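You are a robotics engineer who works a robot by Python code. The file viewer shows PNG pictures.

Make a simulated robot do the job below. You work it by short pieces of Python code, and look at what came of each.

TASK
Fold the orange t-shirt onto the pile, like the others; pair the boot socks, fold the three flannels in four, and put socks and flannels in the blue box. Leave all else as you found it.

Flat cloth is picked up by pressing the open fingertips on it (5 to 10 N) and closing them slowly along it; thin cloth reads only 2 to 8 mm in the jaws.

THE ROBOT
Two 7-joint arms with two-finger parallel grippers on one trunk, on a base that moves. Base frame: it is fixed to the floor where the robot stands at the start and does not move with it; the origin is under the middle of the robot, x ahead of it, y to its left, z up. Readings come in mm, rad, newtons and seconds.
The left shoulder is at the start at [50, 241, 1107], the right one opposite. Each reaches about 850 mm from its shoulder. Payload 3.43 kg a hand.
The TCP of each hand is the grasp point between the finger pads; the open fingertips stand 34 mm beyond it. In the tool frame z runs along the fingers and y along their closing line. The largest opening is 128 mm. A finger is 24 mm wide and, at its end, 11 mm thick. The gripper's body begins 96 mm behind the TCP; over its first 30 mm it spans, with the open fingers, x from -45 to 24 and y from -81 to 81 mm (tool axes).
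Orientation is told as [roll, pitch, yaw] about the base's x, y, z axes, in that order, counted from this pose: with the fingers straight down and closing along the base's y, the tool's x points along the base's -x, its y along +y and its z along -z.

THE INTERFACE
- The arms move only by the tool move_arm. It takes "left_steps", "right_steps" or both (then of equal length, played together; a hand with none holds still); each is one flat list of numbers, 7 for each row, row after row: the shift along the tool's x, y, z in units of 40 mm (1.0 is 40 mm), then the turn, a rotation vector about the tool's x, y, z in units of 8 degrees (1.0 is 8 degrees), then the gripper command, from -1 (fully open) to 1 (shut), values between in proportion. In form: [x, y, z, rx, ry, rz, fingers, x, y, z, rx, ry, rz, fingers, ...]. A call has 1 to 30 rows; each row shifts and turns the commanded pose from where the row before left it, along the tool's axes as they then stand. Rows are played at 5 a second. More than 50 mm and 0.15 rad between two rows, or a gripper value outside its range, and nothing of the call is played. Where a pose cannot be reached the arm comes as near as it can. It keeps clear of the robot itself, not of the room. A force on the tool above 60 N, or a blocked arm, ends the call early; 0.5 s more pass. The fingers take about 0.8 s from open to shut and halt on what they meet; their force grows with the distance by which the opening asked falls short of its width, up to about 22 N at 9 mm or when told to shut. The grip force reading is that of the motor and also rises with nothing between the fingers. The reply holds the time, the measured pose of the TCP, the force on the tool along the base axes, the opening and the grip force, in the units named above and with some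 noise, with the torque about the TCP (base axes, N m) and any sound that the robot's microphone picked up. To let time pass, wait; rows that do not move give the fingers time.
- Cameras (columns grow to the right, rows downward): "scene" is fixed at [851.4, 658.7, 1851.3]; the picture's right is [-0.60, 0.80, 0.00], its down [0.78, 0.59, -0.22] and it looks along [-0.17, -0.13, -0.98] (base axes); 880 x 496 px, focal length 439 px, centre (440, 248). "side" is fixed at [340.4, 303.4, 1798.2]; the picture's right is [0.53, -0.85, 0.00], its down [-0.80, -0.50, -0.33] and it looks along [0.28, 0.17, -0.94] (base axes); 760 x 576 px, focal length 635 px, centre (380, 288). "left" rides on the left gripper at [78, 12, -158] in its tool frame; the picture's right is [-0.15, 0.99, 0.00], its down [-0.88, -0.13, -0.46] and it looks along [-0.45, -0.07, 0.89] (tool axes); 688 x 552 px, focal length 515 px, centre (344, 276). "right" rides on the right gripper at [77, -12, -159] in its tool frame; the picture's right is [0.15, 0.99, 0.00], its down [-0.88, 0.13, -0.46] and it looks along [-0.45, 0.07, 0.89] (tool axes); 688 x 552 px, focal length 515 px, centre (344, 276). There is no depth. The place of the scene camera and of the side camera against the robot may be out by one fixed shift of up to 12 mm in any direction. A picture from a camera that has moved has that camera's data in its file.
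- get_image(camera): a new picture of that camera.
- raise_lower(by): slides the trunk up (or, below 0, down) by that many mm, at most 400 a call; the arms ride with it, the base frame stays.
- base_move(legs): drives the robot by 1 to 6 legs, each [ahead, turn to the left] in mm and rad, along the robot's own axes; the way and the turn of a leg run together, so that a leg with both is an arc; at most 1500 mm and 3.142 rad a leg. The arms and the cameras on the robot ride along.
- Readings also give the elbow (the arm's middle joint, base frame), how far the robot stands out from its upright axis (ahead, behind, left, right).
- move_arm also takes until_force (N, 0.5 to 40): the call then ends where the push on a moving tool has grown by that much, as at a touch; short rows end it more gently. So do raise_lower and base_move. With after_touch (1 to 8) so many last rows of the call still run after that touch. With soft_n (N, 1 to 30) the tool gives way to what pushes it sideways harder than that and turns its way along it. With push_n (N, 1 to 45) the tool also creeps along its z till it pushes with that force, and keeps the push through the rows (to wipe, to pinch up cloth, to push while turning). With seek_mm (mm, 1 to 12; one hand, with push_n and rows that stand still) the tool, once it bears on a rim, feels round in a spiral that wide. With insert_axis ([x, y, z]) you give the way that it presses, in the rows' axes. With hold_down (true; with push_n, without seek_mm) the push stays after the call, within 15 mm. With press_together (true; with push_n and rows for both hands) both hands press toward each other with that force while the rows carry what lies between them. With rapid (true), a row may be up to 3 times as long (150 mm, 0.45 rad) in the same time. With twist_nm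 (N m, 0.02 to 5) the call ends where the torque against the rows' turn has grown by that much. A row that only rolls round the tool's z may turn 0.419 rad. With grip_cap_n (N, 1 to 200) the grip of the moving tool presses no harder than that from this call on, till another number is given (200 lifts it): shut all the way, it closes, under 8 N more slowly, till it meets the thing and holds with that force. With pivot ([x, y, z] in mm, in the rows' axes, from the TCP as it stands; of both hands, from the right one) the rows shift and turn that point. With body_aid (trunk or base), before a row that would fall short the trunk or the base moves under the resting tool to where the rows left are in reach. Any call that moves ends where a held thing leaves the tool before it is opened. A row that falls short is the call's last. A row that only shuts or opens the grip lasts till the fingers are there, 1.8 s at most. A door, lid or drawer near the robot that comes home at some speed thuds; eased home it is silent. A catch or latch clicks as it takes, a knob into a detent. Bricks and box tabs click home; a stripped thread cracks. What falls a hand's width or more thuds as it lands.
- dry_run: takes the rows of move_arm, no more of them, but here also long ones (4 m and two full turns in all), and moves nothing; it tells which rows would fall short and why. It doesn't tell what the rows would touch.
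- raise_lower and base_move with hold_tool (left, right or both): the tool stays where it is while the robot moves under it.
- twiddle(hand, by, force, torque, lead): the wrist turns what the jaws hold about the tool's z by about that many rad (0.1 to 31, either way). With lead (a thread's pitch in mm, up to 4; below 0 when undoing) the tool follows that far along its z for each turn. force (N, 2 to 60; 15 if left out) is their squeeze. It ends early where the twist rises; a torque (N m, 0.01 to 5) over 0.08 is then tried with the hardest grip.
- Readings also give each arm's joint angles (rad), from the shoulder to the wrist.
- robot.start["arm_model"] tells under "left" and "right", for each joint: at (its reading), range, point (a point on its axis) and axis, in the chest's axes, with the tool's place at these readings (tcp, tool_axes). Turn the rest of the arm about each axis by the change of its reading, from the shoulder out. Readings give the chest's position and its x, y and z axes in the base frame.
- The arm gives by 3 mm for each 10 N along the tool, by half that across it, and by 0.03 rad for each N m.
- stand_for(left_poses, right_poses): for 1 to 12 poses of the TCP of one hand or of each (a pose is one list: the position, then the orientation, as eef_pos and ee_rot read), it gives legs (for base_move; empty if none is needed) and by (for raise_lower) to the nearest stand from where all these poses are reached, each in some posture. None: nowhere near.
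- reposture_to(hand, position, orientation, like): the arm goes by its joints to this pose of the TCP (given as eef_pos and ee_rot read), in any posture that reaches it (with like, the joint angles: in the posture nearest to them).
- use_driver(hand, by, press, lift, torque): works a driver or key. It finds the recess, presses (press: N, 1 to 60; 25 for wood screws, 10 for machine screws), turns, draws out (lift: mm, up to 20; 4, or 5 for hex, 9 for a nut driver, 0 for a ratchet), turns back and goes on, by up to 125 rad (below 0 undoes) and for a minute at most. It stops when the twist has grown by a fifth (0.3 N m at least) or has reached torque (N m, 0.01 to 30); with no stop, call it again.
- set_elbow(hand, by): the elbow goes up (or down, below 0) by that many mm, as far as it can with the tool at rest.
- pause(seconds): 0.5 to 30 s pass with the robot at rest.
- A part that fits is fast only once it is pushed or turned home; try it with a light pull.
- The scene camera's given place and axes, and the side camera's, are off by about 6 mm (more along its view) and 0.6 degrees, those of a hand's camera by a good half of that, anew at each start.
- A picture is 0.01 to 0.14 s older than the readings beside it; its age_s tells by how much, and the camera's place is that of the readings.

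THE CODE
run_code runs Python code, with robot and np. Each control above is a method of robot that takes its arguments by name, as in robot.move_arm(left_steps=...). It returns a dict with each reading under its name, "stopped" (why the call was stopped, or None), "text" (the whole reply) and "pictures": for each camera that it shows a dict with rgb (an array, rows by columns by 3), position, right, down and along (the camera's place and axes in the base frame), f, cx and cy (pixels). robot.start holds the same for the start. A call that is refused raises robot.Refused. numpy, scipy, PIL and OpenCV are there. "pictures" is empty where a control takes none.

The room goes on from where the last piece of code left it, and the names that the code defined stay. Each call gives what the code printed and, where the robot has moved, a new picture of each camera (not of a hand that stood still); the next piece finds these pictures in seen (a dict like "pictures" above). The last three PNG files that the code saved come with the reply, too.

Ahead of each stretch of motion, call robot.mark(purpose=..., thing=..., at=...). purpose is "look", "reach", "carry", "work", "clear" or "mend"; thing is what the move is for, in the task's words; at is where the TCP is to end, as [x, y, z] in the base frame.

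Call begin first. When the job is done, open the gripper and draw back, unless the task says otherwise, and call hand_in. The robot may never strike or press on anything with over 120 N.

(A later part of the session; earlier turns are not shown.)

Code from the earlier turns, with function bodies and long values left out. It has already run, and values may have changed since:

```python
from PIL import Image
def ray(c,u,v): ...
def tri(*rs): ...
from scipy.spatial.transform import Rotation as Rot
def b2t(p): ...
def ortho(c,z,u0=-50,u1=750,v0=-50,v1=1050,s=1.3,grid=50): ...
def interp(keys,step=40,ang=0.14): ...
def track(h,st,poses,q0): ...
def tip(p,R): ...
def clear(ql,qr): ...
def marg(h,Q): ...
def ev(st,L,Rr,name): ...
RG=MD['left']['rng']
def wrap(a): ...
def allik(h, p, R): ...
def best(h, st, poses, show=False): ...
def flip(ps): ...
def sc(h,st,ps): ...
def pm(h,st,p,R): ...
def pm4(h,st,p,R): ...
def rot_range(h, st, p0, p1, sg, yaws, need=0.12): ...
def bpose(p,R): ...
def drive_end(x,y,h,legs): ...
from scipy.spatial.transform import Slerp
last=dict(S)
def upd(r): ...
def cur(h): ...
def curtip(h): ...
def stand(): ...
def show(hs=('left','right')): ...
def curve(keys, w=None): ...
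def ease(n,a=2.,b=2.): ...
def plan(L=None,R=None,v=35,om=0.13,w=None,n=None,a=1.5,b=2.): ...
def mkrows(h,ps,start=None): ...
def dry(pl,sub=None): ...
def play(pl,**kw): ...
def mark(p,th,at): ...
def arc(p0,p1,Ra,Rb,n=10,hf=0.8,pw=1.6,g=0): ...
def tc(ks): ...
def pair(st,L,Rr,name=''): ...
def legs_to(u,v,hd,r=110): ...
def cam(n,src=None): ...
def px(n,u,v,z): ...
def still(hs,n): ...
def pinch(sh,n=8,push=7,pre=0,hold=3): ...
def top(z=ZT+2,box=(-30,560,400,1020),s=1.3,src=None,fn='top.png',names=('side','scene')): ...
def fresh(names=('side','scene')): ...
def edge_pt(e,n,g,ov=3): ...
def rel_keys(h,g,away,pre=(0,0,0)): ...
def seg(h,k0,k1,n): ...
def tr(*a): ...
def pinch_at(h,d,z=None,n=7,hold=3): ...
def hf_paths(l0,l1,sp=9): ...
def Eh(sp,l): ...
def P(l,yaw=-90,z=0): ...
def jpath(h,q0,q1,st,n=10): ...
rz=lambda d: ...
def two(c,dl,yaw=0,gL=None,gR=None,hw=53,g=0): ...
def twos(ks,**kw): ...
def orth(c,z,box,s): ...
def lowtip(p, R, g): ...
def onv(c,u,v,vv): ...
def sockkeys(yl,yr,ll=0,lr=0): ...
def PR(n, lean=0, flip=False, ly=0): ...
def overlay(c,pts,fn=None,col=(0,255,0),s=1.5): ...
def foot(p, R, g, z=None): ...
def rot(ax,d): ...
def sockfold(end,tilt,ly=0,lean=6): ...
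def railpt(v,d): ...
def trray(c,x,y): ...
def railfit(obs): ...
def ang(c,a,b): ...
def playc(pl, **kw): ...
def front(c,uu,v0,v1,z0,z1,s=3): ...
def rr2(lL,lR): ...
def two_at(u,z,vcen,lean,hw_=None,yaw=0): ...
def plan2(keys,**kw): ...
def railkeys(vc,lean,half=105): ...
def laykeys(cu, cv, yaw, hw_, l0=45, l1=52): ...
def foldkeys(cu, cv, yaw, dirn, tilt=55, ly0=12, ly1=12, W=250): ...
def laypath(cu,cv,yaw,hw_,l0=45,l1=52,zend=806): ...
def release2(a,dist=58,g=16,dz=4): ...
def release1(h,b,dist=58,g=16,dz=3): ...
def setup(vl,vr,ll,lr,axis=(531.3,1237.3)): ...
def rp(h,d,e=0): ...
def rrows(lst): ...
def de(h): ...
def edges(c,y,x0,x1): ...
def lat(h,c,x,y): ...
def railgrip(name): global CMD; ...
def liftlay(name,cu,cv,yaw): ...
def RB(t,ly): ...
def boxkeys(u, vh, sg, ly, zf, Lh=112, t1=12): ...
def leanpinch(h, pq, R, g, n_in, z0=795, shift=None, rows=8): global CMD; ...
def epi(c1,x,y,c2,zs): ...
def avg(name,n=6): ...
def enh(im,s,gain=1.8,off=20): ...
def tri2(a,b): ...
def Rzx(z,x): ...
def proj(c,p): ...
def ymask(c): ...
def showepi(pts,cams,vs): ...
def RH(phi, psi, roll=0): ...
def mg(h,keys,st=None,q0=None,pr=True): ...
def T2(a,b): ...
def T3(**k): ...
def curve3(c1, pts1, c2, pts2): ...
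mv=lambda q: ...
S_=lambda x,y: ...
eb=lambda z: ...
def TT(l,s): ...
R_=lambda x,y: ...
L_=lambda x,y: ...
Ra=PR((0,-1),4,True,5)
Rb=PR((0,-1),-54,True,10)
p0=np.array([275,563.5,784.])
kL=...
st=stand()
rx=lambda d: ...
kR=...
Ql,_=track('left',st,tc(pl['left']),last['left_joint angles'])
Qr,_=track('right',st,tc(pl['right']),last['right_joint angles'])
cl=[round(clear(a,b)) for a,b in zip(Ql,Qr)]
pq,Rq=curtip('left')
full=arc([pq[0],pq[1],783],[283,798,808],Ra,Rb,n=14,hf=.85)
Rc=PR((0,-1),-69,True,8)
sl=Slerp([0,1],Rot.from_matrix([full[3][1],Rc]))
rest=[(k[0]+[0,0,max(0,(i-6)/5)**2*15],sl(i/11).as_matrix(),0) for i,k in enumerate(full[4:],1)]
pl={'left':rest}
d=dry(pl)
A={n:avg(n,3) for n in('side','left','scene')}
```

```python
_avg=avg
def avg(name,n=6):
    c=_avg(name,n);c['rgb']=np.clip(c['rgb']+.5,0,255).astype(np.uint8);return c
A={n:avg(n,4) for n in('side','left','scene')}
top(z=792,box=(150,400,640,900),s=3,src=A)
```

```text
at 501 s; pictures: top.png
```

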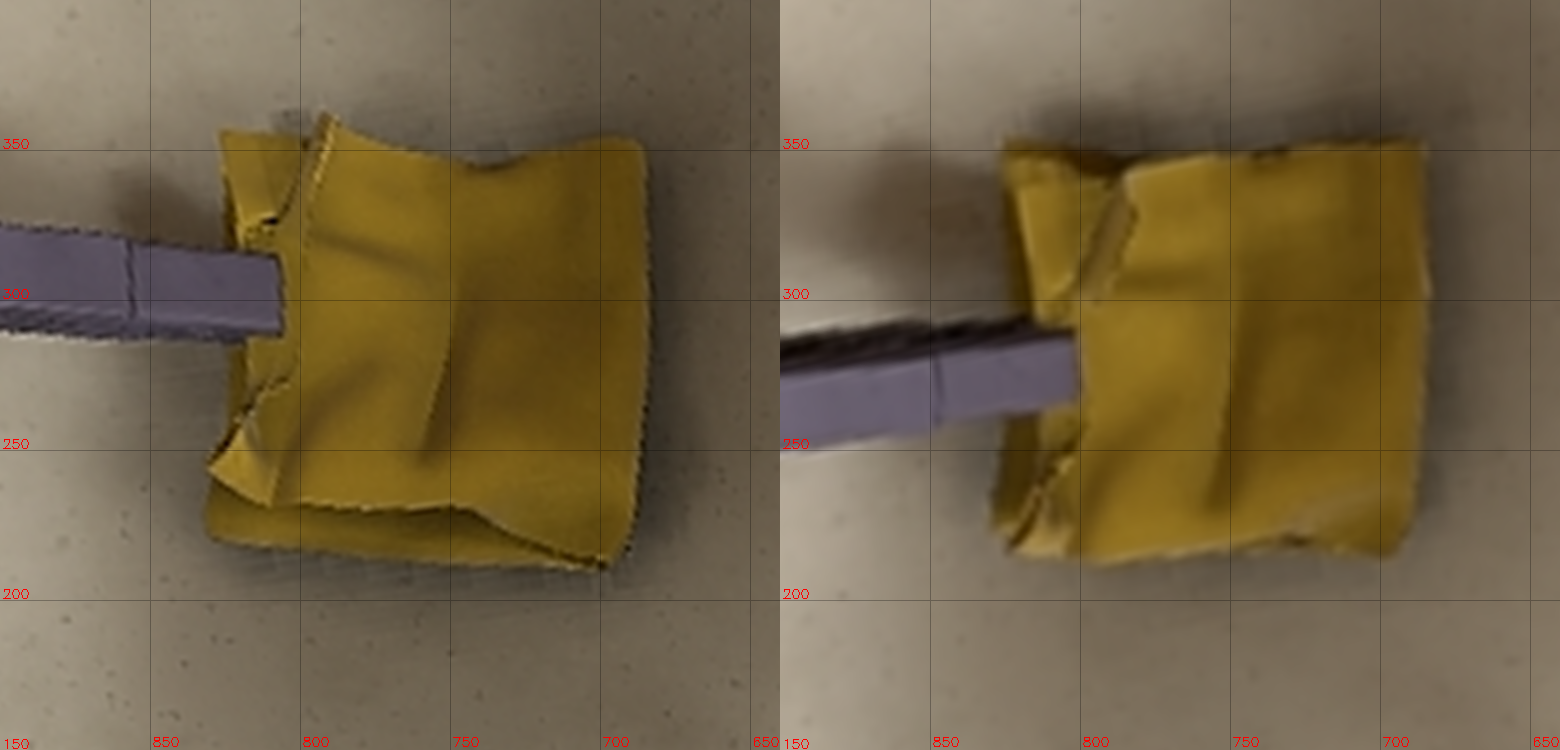

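```python
pq,Rq=curtip('left');p1=pq+[-1,11,0]
ps=[(pq+[0,5,0],Rc,0),(p1,Rc,0),(p1+[0,0,1],Rc,16),(p1+[0,0,2],Rc,16),(p1+[0,3,2],Rc,16)]+[(p1+[0,3+58*s,2+6*s],Rc,16) for s in(.12,.3,.5,.7,.88,1)]
mark('clear','yellow flannel',tip(*ps[-1][:2])[0]);play({'left':ps});show(['left'])
A={n:avg(n,4) for n in('side','left','scene')}
top(z=792,box=(150,400,640,900),s=3,src=A)
```

```text
["left joints allow a turn about the tool's z of: [2.618, -3.665]"]
miss {'left': [-0.0, 1.1, -0.2]}
t 504.4 stopped None stand [-196.11  646.77   -1.91 1221.5 ]
  left tip [282.29 870.61 830.29] z [ 0.05 -0.93 -0.35] x [-0.99  0.   -0.14] F [ 6.19 -1.35  3.9 ] gap 16.2 gf 0.2 q [ 0.61  0.9  -0.94  1.02  2.47 -1.33 -0.54]
at 504 s; pictures: scene, left, side, top.png
```

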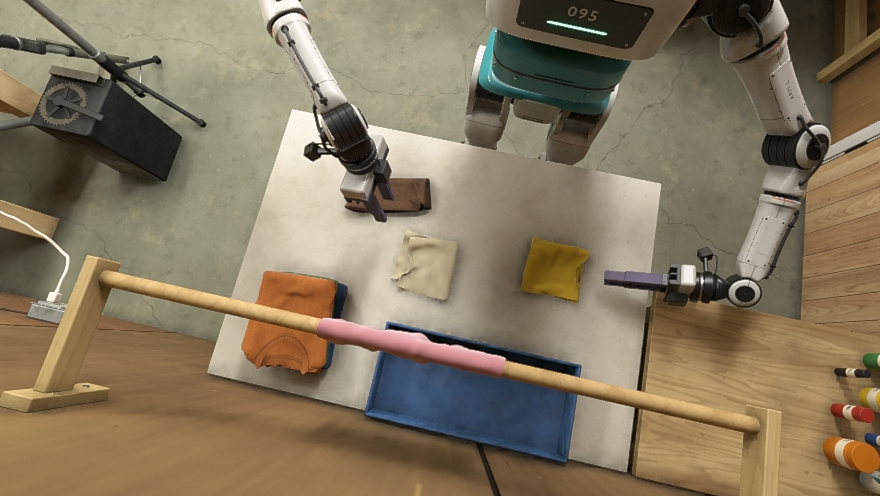

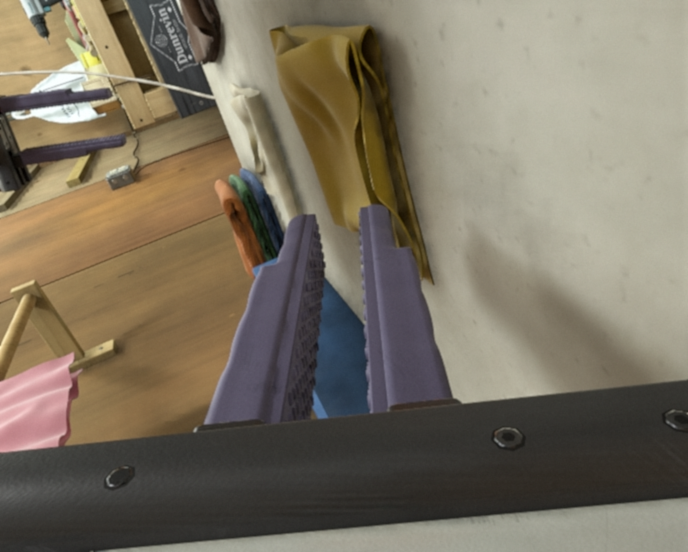

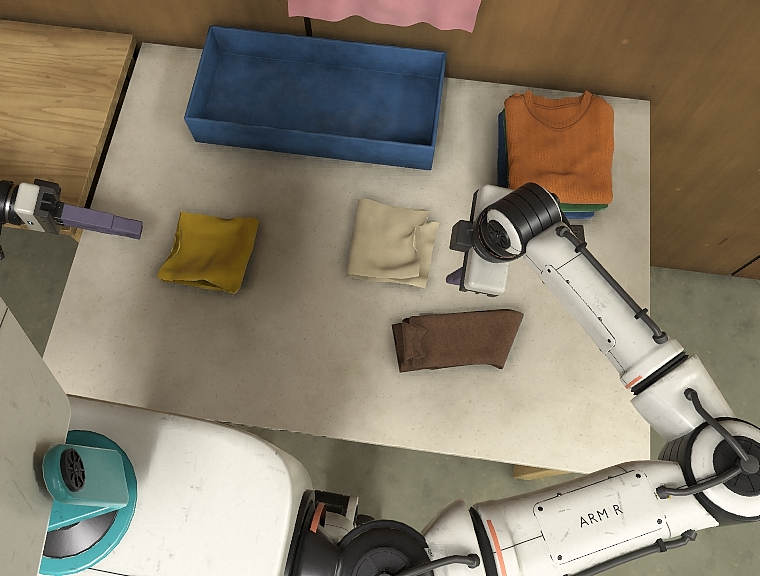

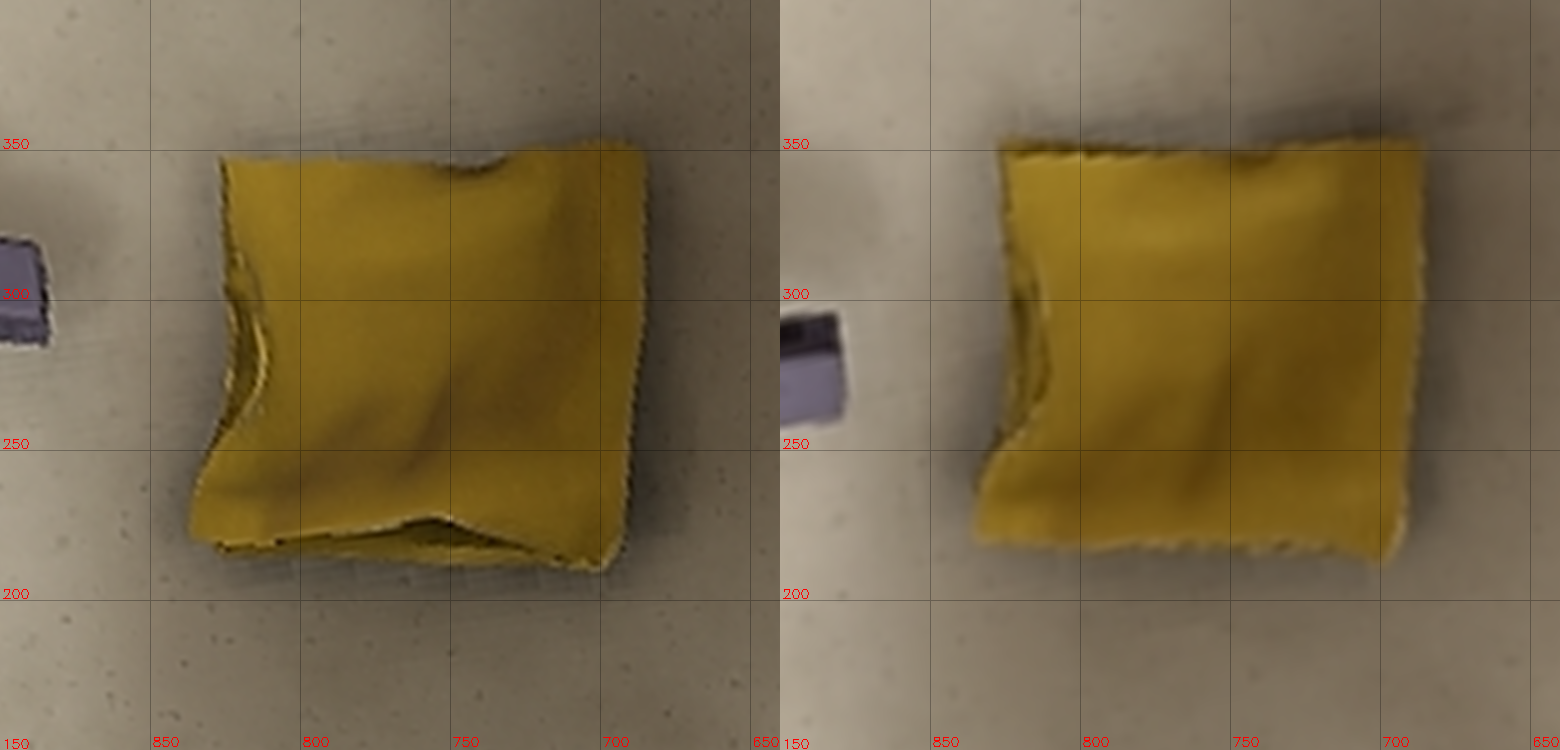

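```python
print(last['stands out'],last['trunk travel left (down, up)'],b2t(last['chest position']))
ry=lambda d:Rot.from_euler('y',d,degrees=True).as_matrix()
def duo(u,v,z,l,hw_=49,sp=10,yaw=0,g=0):
    return [(np.array([u,v,z],float)+rz(yaw)@np.array([0,sg*hw_,0]),rz(yaw)@ry(-l)@rx(-sg*sp)@P(0,y),g) for sg,y in((1,-90),(-1,90))]
print(duo(230,763,785,6)[0][1].T.round(2))
def chain(keys,st,q0=None,name=''):
    Q={};txt=[]
    for i,h in enumerate(('left','right')):
        ps=interp(tc([k[i] for k in keys]));q=np.array(q0[h]) if q0 else np.array([1.4,.5,-1.6,1.5,1.5,-1.5,-.5])
        for _ in range(3): q=track(h,st,ps[:1],q)[0][0]
        Q[h],er=track(h,st,ps,q);M=np.minimum(Q[h]-RG[:,0],RG[:,1]-Q[h]);j=np.unravel_index(M.argmin(),M.shape)
        txt.append(f"{h} m {M.min():.2f} j{j[1]+1}@{j[0]}/{len(ps)} q4min {Q[h][:,3].min():.2f} err {er[:,0].max():.1f}")
    n=min(len(Q['left']),len(Q['right']));cl=min(clear(Q['left'][round(i*(len(Q['left'])-1)/(n-1))],Q['right'][round(i*(len(Q['right'])-1)/(n-1))]) for i in range(n))
    print(name,' | '.join(txt),'clear',round(cl));return Q
s0=stand()
for zc in(1222,1160,1120,1080,1040):
    st=(s0[0],s0[1],s0[2],zc)
    chain([duo(230,763,785,6),duo(330,740,900,15),duo(440,700,985,35)],st,name=f'{zc} pick yellow')
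    chain([duo(290,452,785,6),duo(380,500,900,15),duo(450,600,985,35)],st,name=f'{zc} pick cream ')
    for vb in(647,680):
        chain([duo(450,vb,985,35),duo(615,vb,985,48),duo(650,vb,895,55),duo(630,vb,850,48),duo(590,vb,812,36)],st,name=f'{zc} box {vb}')
```

```text
[500.0, 280.0, 550.0, 580.0] [-393.0, 8.0] [-192.1   648.15 1221.5 ]
[[ 0.02  0.98 -0.17]
 [ 0.99  0.    0.1 ]
 [ 0.1  -0.17 -0.98]]
1222 pick yellow left m 0.59 j4@0/9 q4min 1.69 err 0.0 | right m 0.52 j2@0/9 q4min 1.44 err 0.0 clear 51
1222 pick cream  left m 0.27 j2@0/9 q4min 1.02 err 0.0 | right m 0.73 j6@4/9 q4min 1.52 err 0.0 clear 51
1222 box 647 left m 0.10 j4@8/12 q4min 0.13 err 8.0 | right m 0.03 j4@9/12 q4min 0.06 err 35.7 clear 32
1222 box 680 left m 0.10 j4@11/12 q4min 0.13 err 2.3 | right m 0.03 j4@7/12 q4min 0.06 err 81.5 clear 11
1160 pick yellow left m 0.50 j4@0/9 q4min 1.68 err 0.0 | right m 0.53 j2@0/9 q4min 1.43 err 0.0 clear 51
1160 pick cream  left m 0.31 j2@0/9 q4min 1.14 err 0.0 | right m 0.66 j6@4/9 q4min 1.54 err 0.0 clear 51
1160 box 647 left m 0.40 j2@11/12 q4min 0.44 err 0.1 | right m 0.10 j4@9/12 q4min 0.13 err 7.3 clear 51
1160 box 680 left m 0.51 j2@11/12 q4min 0.56 err 0.0 | right m 0.10 j4@9/12 q4min 0.13 err 14.4 clear 51
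1120 pick yellow left m 0.45 j4@0/9 q4min 1.65 err 0.0 | right m 0.54 j2@0/9 q4min 1.40 err 0.0 clear 51
1120 pick cream  left m 0.32 j2@0/9 q4min 1.13 err 0.0 | right m 0.62 j6@4/9 q4min 1.52 err 0.0 clear 51
1120 box 647 left m 0.46 j2@11/12 q4min 0.57 err 0.0 | right m 0.10 j4@11/12 q4min 0.14 err 1.4 clear 51
1120 box 680 left m 0.56 j2@11/12 q4min 0.66 err 0.0 | right m 0.10 j4@7/12 q4min 0.13 err 8.1 clear 51
1080 pick yellow left m 0.43 j4@0/9 q4min 1.61 err 0.0 | right m 0.54 j2@0/9 q4min 1.36 err 0.0 clear 51
1080 pick cream  left m 0.33 j2@0/9 q4min 1.10 err 0.0 | right m 0.59 j6@4/9 q4min 1.47 err 0.0 clear 51
1080 box 647 left m 0.49 j2@11/12 q4min 0.64 err 0.0 | right m 0.28 j2@11/12 q4min 0.33 err 0.2 clear 51
1080 box 680 left m 0.59 j2@11/12 q4min 0.72 err 0.0 | right m 0.10 j4@11/12 q4min 0.13 err 4.3 clear 51
1040 pick yellow left m 0.43 j4@0/9 q4min 1.55 err 0.0 | right m 0.54 j2@0/9 q4min 1.29 err 0.0 clear 51
1040 pick cream  left m 0.33 j2@0/9 q4min 1.05 err 0.0 | right m 0.56 j6@4/9 q4min 1.41 err 0.0 clear 51
1040 box 647 left m 0.51 j2@11/12 q4min 0.67 err 0.0 | right m 0.31 j2@11/12 q4min 0.40 err 0.2 clear 51
1040 box 680 left m 0.60 j2@11/12 q4min 0.75 err 0.0 | right m 0.10 j4@11/12 q4min 0.13 err 2.7 clear 51
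at 504 s; pictures: none, as the robot has not moved
```

```python
print(b2t(cam('scene')['position']))
for z in(700,780,850,950,1050): print(z,px('scene',548,114,z).round(),px('scene',570,58,z+200).round(),px('side',138,500,z).round())
a=enh(A['scene']['rgb'][0:200,430:700],4,1.3,10);b=enh(A['side']['rgb'][376:576,0:330],4,1.1,10)
Image.fromarray(np.vstack([np.pad(a,((0,0),(0,b.shape[1]-a.shape[1]),(0,0))),b])).save('s.png')
print(robot.start['text'][:1500])
def boxk(vb,zf,uh=678,Lf=98,**k):
    return [duo(450,vb,zf+200,35,**k),duo(uh-62,vb,zf+195,50,**k),duo(uh-30,vb,zf+112,57,**k),duo(uh-50,vb,zf+70,51,**k),duo(uh-Lf+10,vb,zf+37,42,**k)]
for zc in(1160,1120,1080):
    st=(s0[0],s0[1],s0[2],zc)
    for vb in(560,600,630,660,700): chain(boxk(vb,785),st,name=f'{zc} box {vb}')
```

```text
[ 521.17  528.54 1852.58]
700 [-181.  686.  700.] [-220.  687.  900.] [-138.  808.  700.]
780 [-132.  675.  780.] [-158.  674.  980.] [-134.  779.  780.]
850 [-90. 666. 850.] [-103.  662. 1050.] [-132.  754.  850.]
950 [-29. 652. 950.] [ -25.  645. 1150.] [-128.  718.  950.]
1050 [  32.  638. 1050.] [  52.  629. 1250.] [-124.  682. 1050.]
time_s: 0.0
left_eef_pos: [339.3, 377.3, 1002.1]
left_ee_rot: [0.0, 0.0, 0.0]
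left_force: [0.0, 0.0, 0.0]
left_moment: [0.0, 0.0, 0.0]
left_finger_gap: 128.0
left_gripper_force: 0.0
left_joint angles: [-0.019, 2.046, 0.204, 2.072, 2.072, -1.494, 0.536]
left_elbow: [72.0, 515.0, 1251.0]
right_eef_pos: [437.9, 48.9, 920.8]
right_ee_rot: [0.0, -0.002, 0.0]
right_force: [0.0, 0.0, 0.0]
right_moment: [0.0, 0.0, 0.0]
right_finger_gap: 128.0
right_gripper_force: 0.2
right_joint angles: [1.599, 0.058, -1.447, 1.431, -1.56, 1.7, -1.766]
right_elbow: [360.0, -239.0, 1118.0]
trunk travel left (down, up): [-278.0, 123.0]
robot x, y, heading: [-0.8, -2.4, 0.003]
stands out: [480.0, 280.0, 590.0, 300.0]
chest position: [-0.0, 0.0, 1106.7]
chest axes: [[1.0, 0.0, 0.0], [0.0, 1.0, 0.0], [0.0, 0.0, 1.0]]
1160 box 560 left m 0.10 j4@7/12 q4min 0.13 err 8.2 | right m 0.55 j2@9/12 q4min 0.60 err 0.0 clear 51
1160 box 600 left m 0.30 j2@9/12 q4min 0.38 err 0.2 | right m 0.45 j2@9/12 q4min 0.51 err 0.0 clear 51
1160 box 630 left m 0.43 j2@9/12 q4min 0.55 err 0.0 | right m 0.34 j2@9/12 q4min 0.40 err 0.1 clear 51
1160 box 660 left m 0.52 j2@9/12 q4min 0.65 err 0.0 | right m 0.10 j4@9/12 q4min 0.14 err 1.6 clear 51
1160 box 700 left m 0.63 j2@9/12 q4min 0.74 err 0.0 | right m 0.10 j4@7/12 q4min 0.13 err 12.0 clear 51
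1120 box 560 left m 0.10 j4@7/12 q4min 0.13 err 1.8 | right m 0.60 j2@7/12 q4min 0.69 err 0.0 clear 51
1120 box 600 left m 0.37 j2@7/12 q4min 0.53 err 0.1 | right m 0.50 j2@7/12 q4min 0.62 err 0.0 clear 51
1120 box 630 left m 0.48 j2@7/12 q4min 0.65 err 0.0 | right m 0.41 j2@7/12 q4min 0.54 err 0.0 clear 51
1120 box 660 left m 0.57 j2@9/12 q4min 0.74 err 0.0 | right m 0.30 j2@7/12 q4min 0.40 err 0.2 clear 51
1120 box 700 left m 0.67 j2@9/12 q4min 0.82 err 0.0 | right m 0.10 j4@7/12 q4min 0.13 err 5.8 clear 51
1080 box 560 left m 0.19 j2@7/12 q4min 0.29 err 0.2 | right m 0.62 j2@7/12 q4min 0.74 err 0.0 clear 51
1080 box 600 left m 0.40 j2@7/12 q4min 0.59 err 0.0 | right m 0.52 j2@7/12 q4min 0.67 err 0.0 clear 51
1080 box 630 left m 0.50 j2@7/12 q4min 0.70 err 0.0 | right m 0.44 j2@7/12 q4min 0.60 err 0.0 clear 51
1080 box 660 left m 0.59 j2@7/12 q4min 0.78 err 0.0 | right m 0.33 j2@7/12 q4min 0.48 err 0.1 clear 51
1080 box 700 left m 0.68 j6@0/12 q4min 0.86 err 0.0 | right m 0.10 j4@7/12 q4min 0.13 err 2.3 clear 51
at 504 s; pictures: s.png
```

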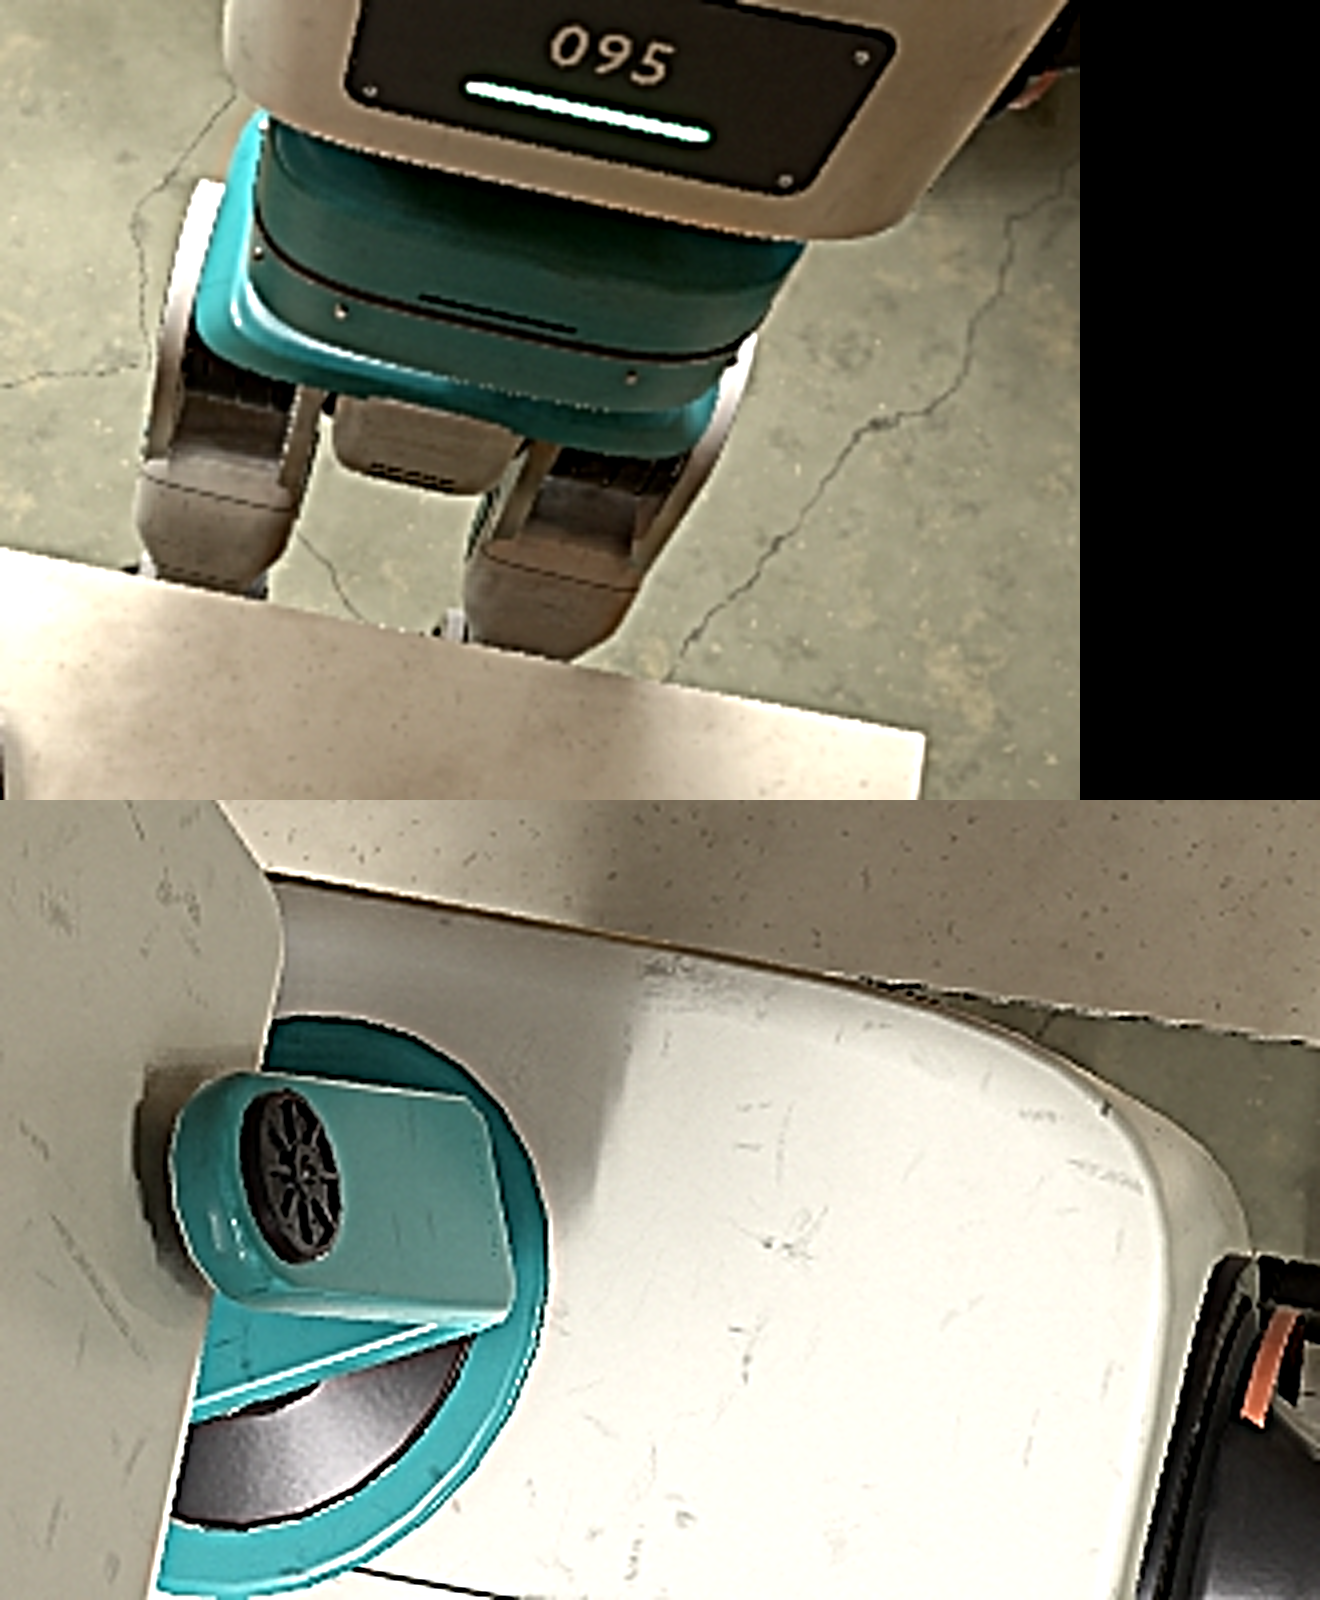

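```python
k=duo(231,763,942,6,yaw=-3,g=48)
kL=[(np.array([262,862,900.]),Rot.from_matrix([curtip('left')[1],k[0][1]]).mean().as_matrix(),34),k[0]]
kR=[(np.array([245,540,945.]),rx(10)@P(8,90),46),k[1]]
pl=plan(L=kL,R=kR,v=34,om=0.13,w=[1,1],a=2,b=3)
st=stand();Ql,_=track('left',st,tc(pl['left']),last['left_joint angles']);Qr,_=track('right',st,tc(pl['right']),last['right_joint angles'])
cl=[round(clear(a,b)) for a,b in zip(Ql,Qr)];print('clear',cl,Ql[-1],Qr[-1]);d=dry(pl)
if 'every row' in d['text'] and min(cl)>45:
    mark('reach','yellow flannel',tip(*duo(231,763,785,6,yaw=-3)[0][:2])[0]);play(pl);show()
    r=upd(robot.raise_lower(by=-107));show()
```

```text
clear [372, 372, 372, 372, 372, 347, 319, 290, 261, 231, 200, 168, 135, 101, 73, 57, 51] [ 1.41  0.96 -1.43  2.06  1.48 -1.42 -0.5 ] [ 1.58  0.14 -1.62  1.66  1.47 -1.34 -0.02]
dry 17 rows: every row is in reach
["left joints allow a turn about the tool's z of: [2.443, -3.491]", "right joints allow a turn about the tool's z of: [3.316, -2.967]"]
miss {'left': [0.4, -0.5, 0.4], 'right': [1.4, 0.6, -0.2]}
t 508.1 stopped None stand [-196.11  646.77   -1.91 1222.1 ]
  left tip [233.92 811.43 942.42] z [ 0.1  -0.18 -0.98] x [ 0.07  0.98 -0.18] F [1.82 0.39 1.8 ] gap 47.0 gf 0.1 q [ 1.18  0.93 -1.16  2.08  1.4  -1.56 -0.5 ]
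  right tip [229.8  714.66 941.8 ] z [ 0.12  0.16 -0.98] x [-0.04 -0.98 -0.17] F [-0.11  0.49 -1.4 ] gap 47.0 gf 0.1 q [ 1.57  0.14 -1.61  1.67  1.45 -1.35 -0.01]
t 509.9 stopped None stand [-196.2   646.81   -1.91 1116.6 ]
  left tip [233.76 811.07 835.62] z [ 0.1  -0.18 -0.98] x [ 0.06  0.98 -0.18] F [ 1.62 -0.29  1.3 ] gap 47.0 gf 0.0 q [ 1.19  0.93 -1.18  2.08  1.4  -1.55 -0.5 ]
  right tip [229.63 714.37 835.71] z [ 0.12  0.17 -0.98] x [-0.04 -0.98 -0.17] F [1.9  0.57 0.8 ] gap 47.0 gf 0.0 q [ 1.57  0.14 -1.62  1.68  1.45 -1.35 -0.01]
at 510 s; pictures: scene, right, left, side
```

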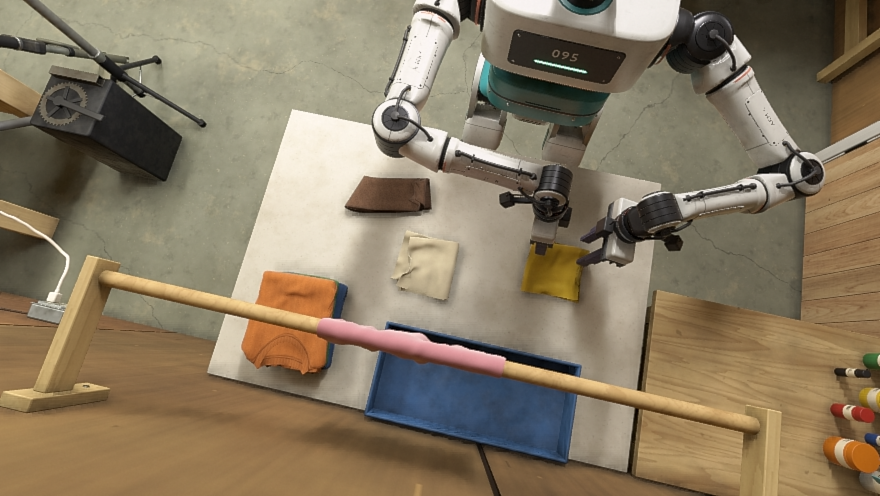

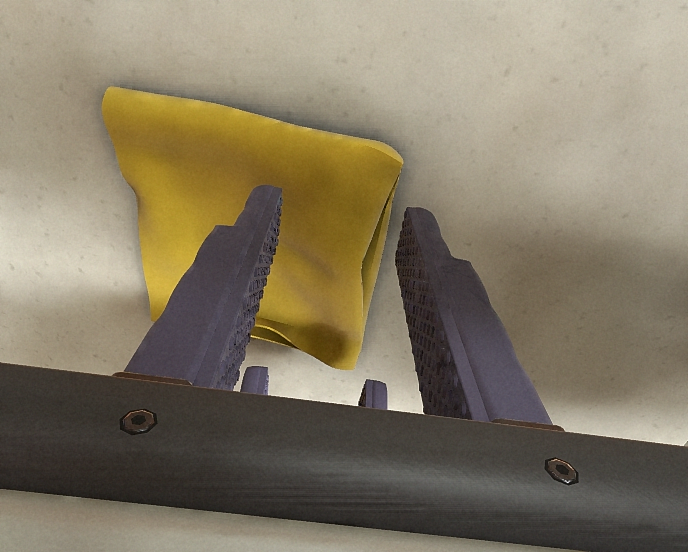

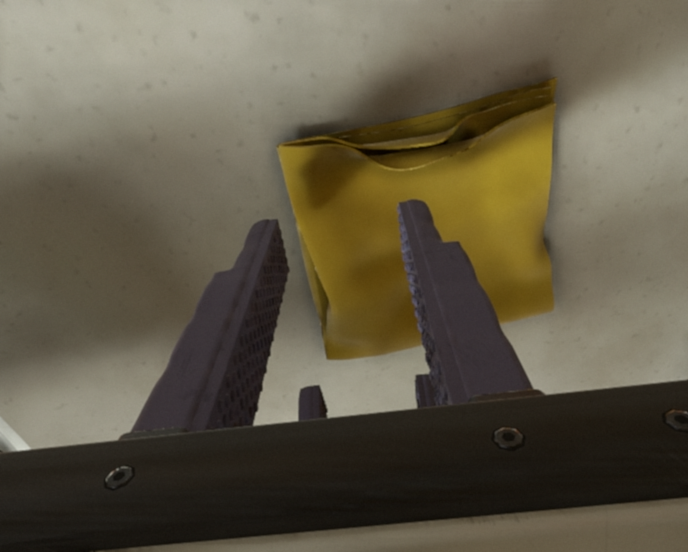

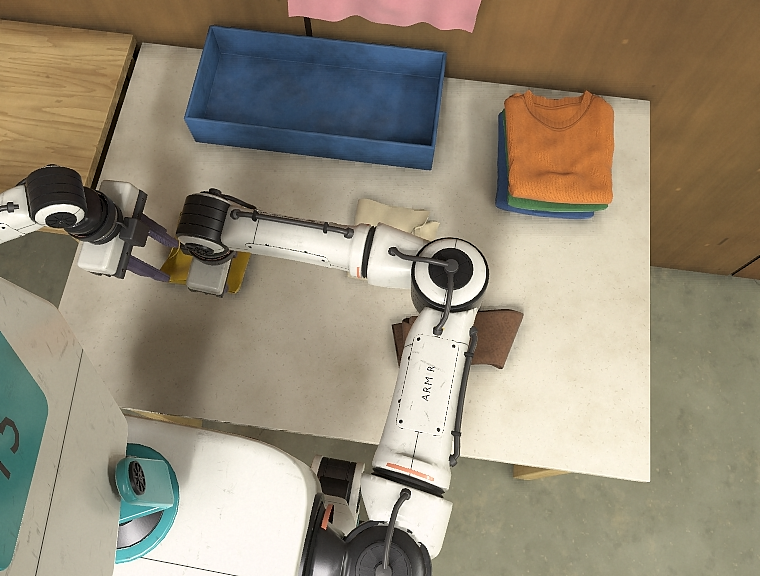

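```python
A={n:avg(n,4) for n in('left','right')}
for nm,l,r in(('near-left top',(278,146),(356,368)),('near-right',(327,358),(403,162)),('far-left',(556,78),None),('far-right',(554,306),(106,88))):
    if r: p,e=tri(ray(A['left'],*l),ray(A['right'],*r));print(nm,b2t(p).round(1),e)
ims=[]
for z in(786,800):
    ims.append(np.hstack([ortho(A[h],z,180,370,660,860,s=3.2) for h in('left','right')]))
Image.fromarray(np.vstack(ims)).save('h.png')
```

```text
near-left top [215.8 835.6 793.6] [0.8, 0.8]
near-right [208.8 700.7 792.9] [0.7, 0.7]
far-right [351.9 689.3 782.4] [0.4, 0.4]
at 510 s; pictures: h.png
```

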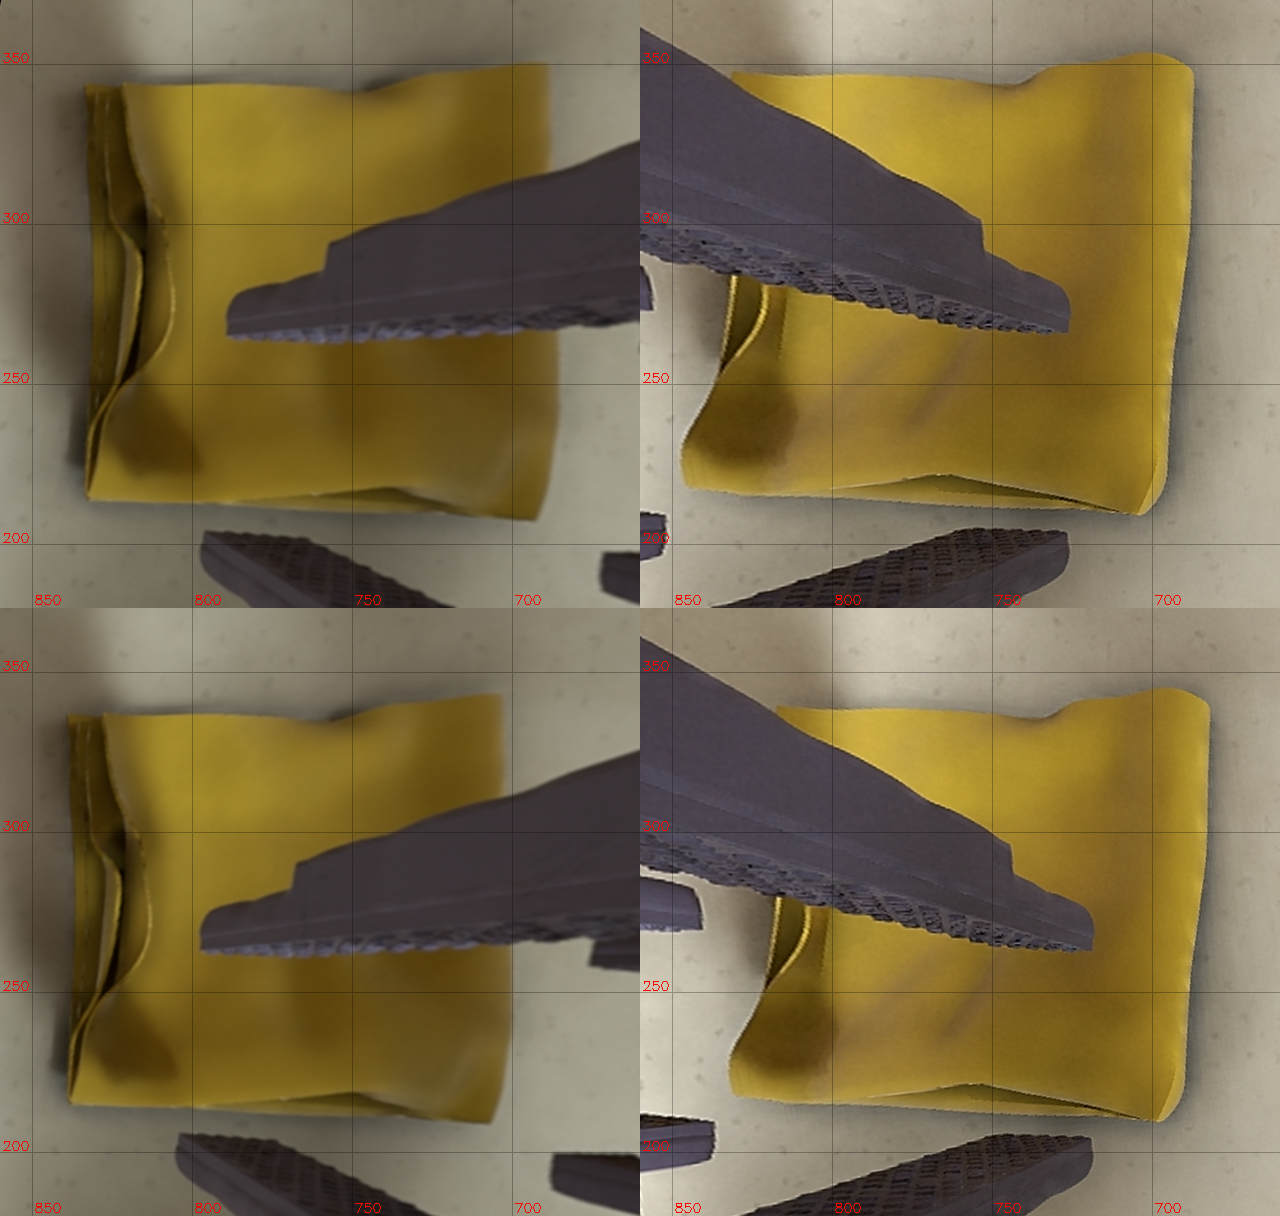

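```python
k=duo(230.7,759.5,788,6,hw_=46.5,yaw=-3,g=48)
pl=plan(L=[k[0]],R=[k[1]],v=14,a=1.5,b=2.5);d=dry(pl)
if 'every row' in d['text']:
    play(pl);show()
    mark('carry','yellow flannel',tip(*duo(590,630,822,42)[0][:2])[0])
    pinch({'left':(21,-1,0),'right':(21,-1,0)},n=9,push=7.5,pre=2,hold=5)
```

```text
dry 6 rows: every row is in reach
["left joints allow a turn about the tool's z of: [2.443, -3.665]", "right joints allow a turn about the tool's z of: [3.491, -2.967]"]
miss {'left': [-0.6, 0.0, -0.6], 'right': [0.1, 0.2, -0.3]}
t 511.4 stopped None stand [-196.11  646.77   -1.91 1116.6 ]
  left tip [232.55 805.99 787.36] z [ 0.09 -0.17 -0.98] x [ 0.07  0.98 -0.17] F [ 1.   -0.45  1.1 ] gap 47.0 gf 0.0 q [ 1.1   0.91 -1.23  2.06  1.29 -1.47 -0.52]
  right tip [228.38 713.28 787.71] z [ 0.12  0.17 -0.98] x [-0.04 -0.98 -0.17] F [0.82 1.83 0.5 ] gap 47.0 gf 0.1 q [ 1.48  0.14 -1.68  1.66  1.36 -1.29  0.  ]
["left joints allow a turn about the tool's z of: [2.443, -3.665]", "right joints allow a turn about the tool's z of: [3.142, -2.793]"]
miss {'left': [-0.1, -1.3, -1.7], 'right': [-0.7, 2.0, -2.6]}
t 515.1 stopped None stand [-196.11  646.77   -1.91 1116.7 ]
  left tip [253.43 803.69 785.67] z [ 0.09 -0.18 -0.98] x [ 0.08  0.98 -0.17] F [-1.   -0.76  7.4 ] gap 8.8 gf 6.6 q [ 1.11  0.87 -1.23  1.97  1.3  -1.47 -0.57]
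  right tip [248.7  714.3  785.13] z [ 0.11  0.17 -0.98] x [-0.03 -0.98 -0.18] F [-1.42  1.73  8.1 ] gap 8.5 gf 20.0 q [ 1.47  0.13 -1.67  1.58  1.38 -1.28 -0.08]
at 515 s; pictures: scene, right, left, side
```

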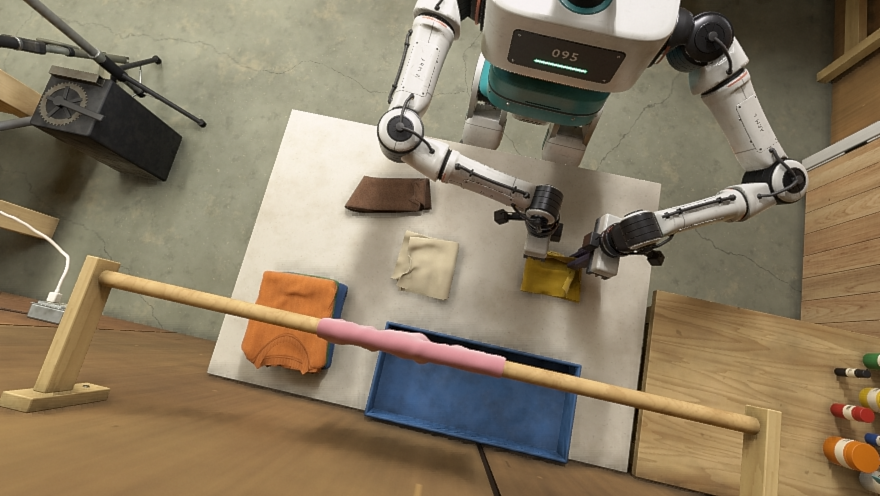

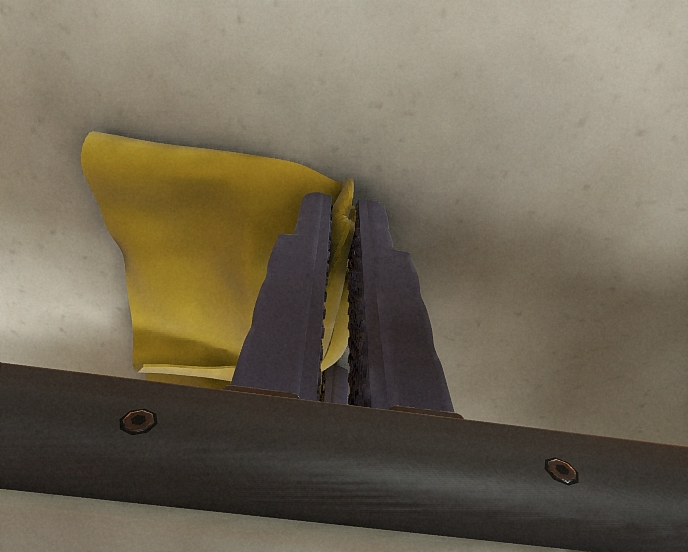

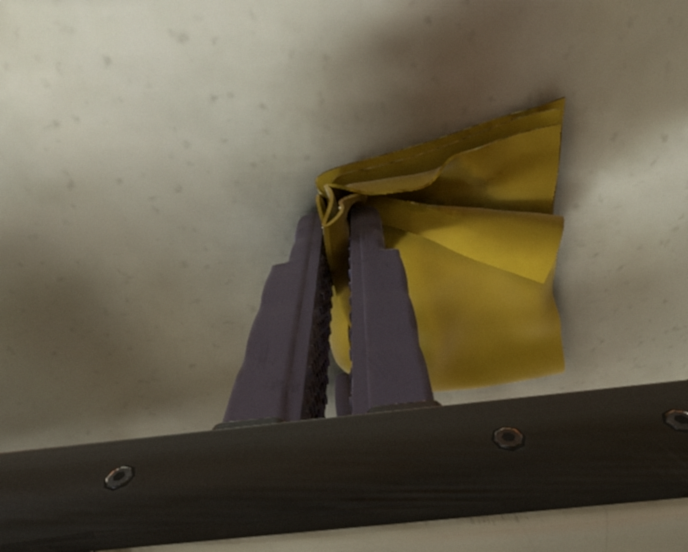

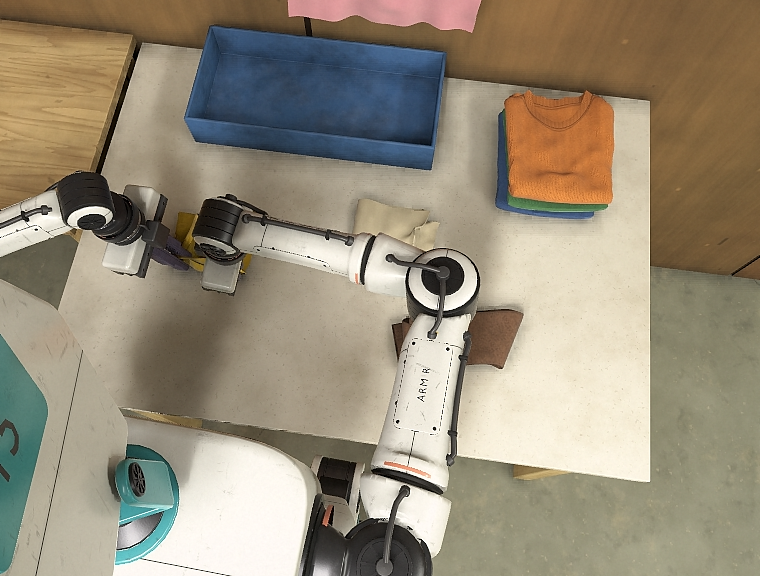

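```python
A={n:avg(n,5) for n in('left','right','scene')}
Image.fromarray(enh(A['left']['rgb'][80:400,290:590],3.4,2.0,15)).save('l.png')
Image.fromarray(enh(A['right']['rgb'][110:410,60:400],3,1.6,15)).save('r.png')
Image.fromarray(enh(A['scene']['rgb'][225:315,505:615],9,1.6,10)).save('s.png')
```

```text
at 515 s; pictures: l.png, r.png, s.png
```

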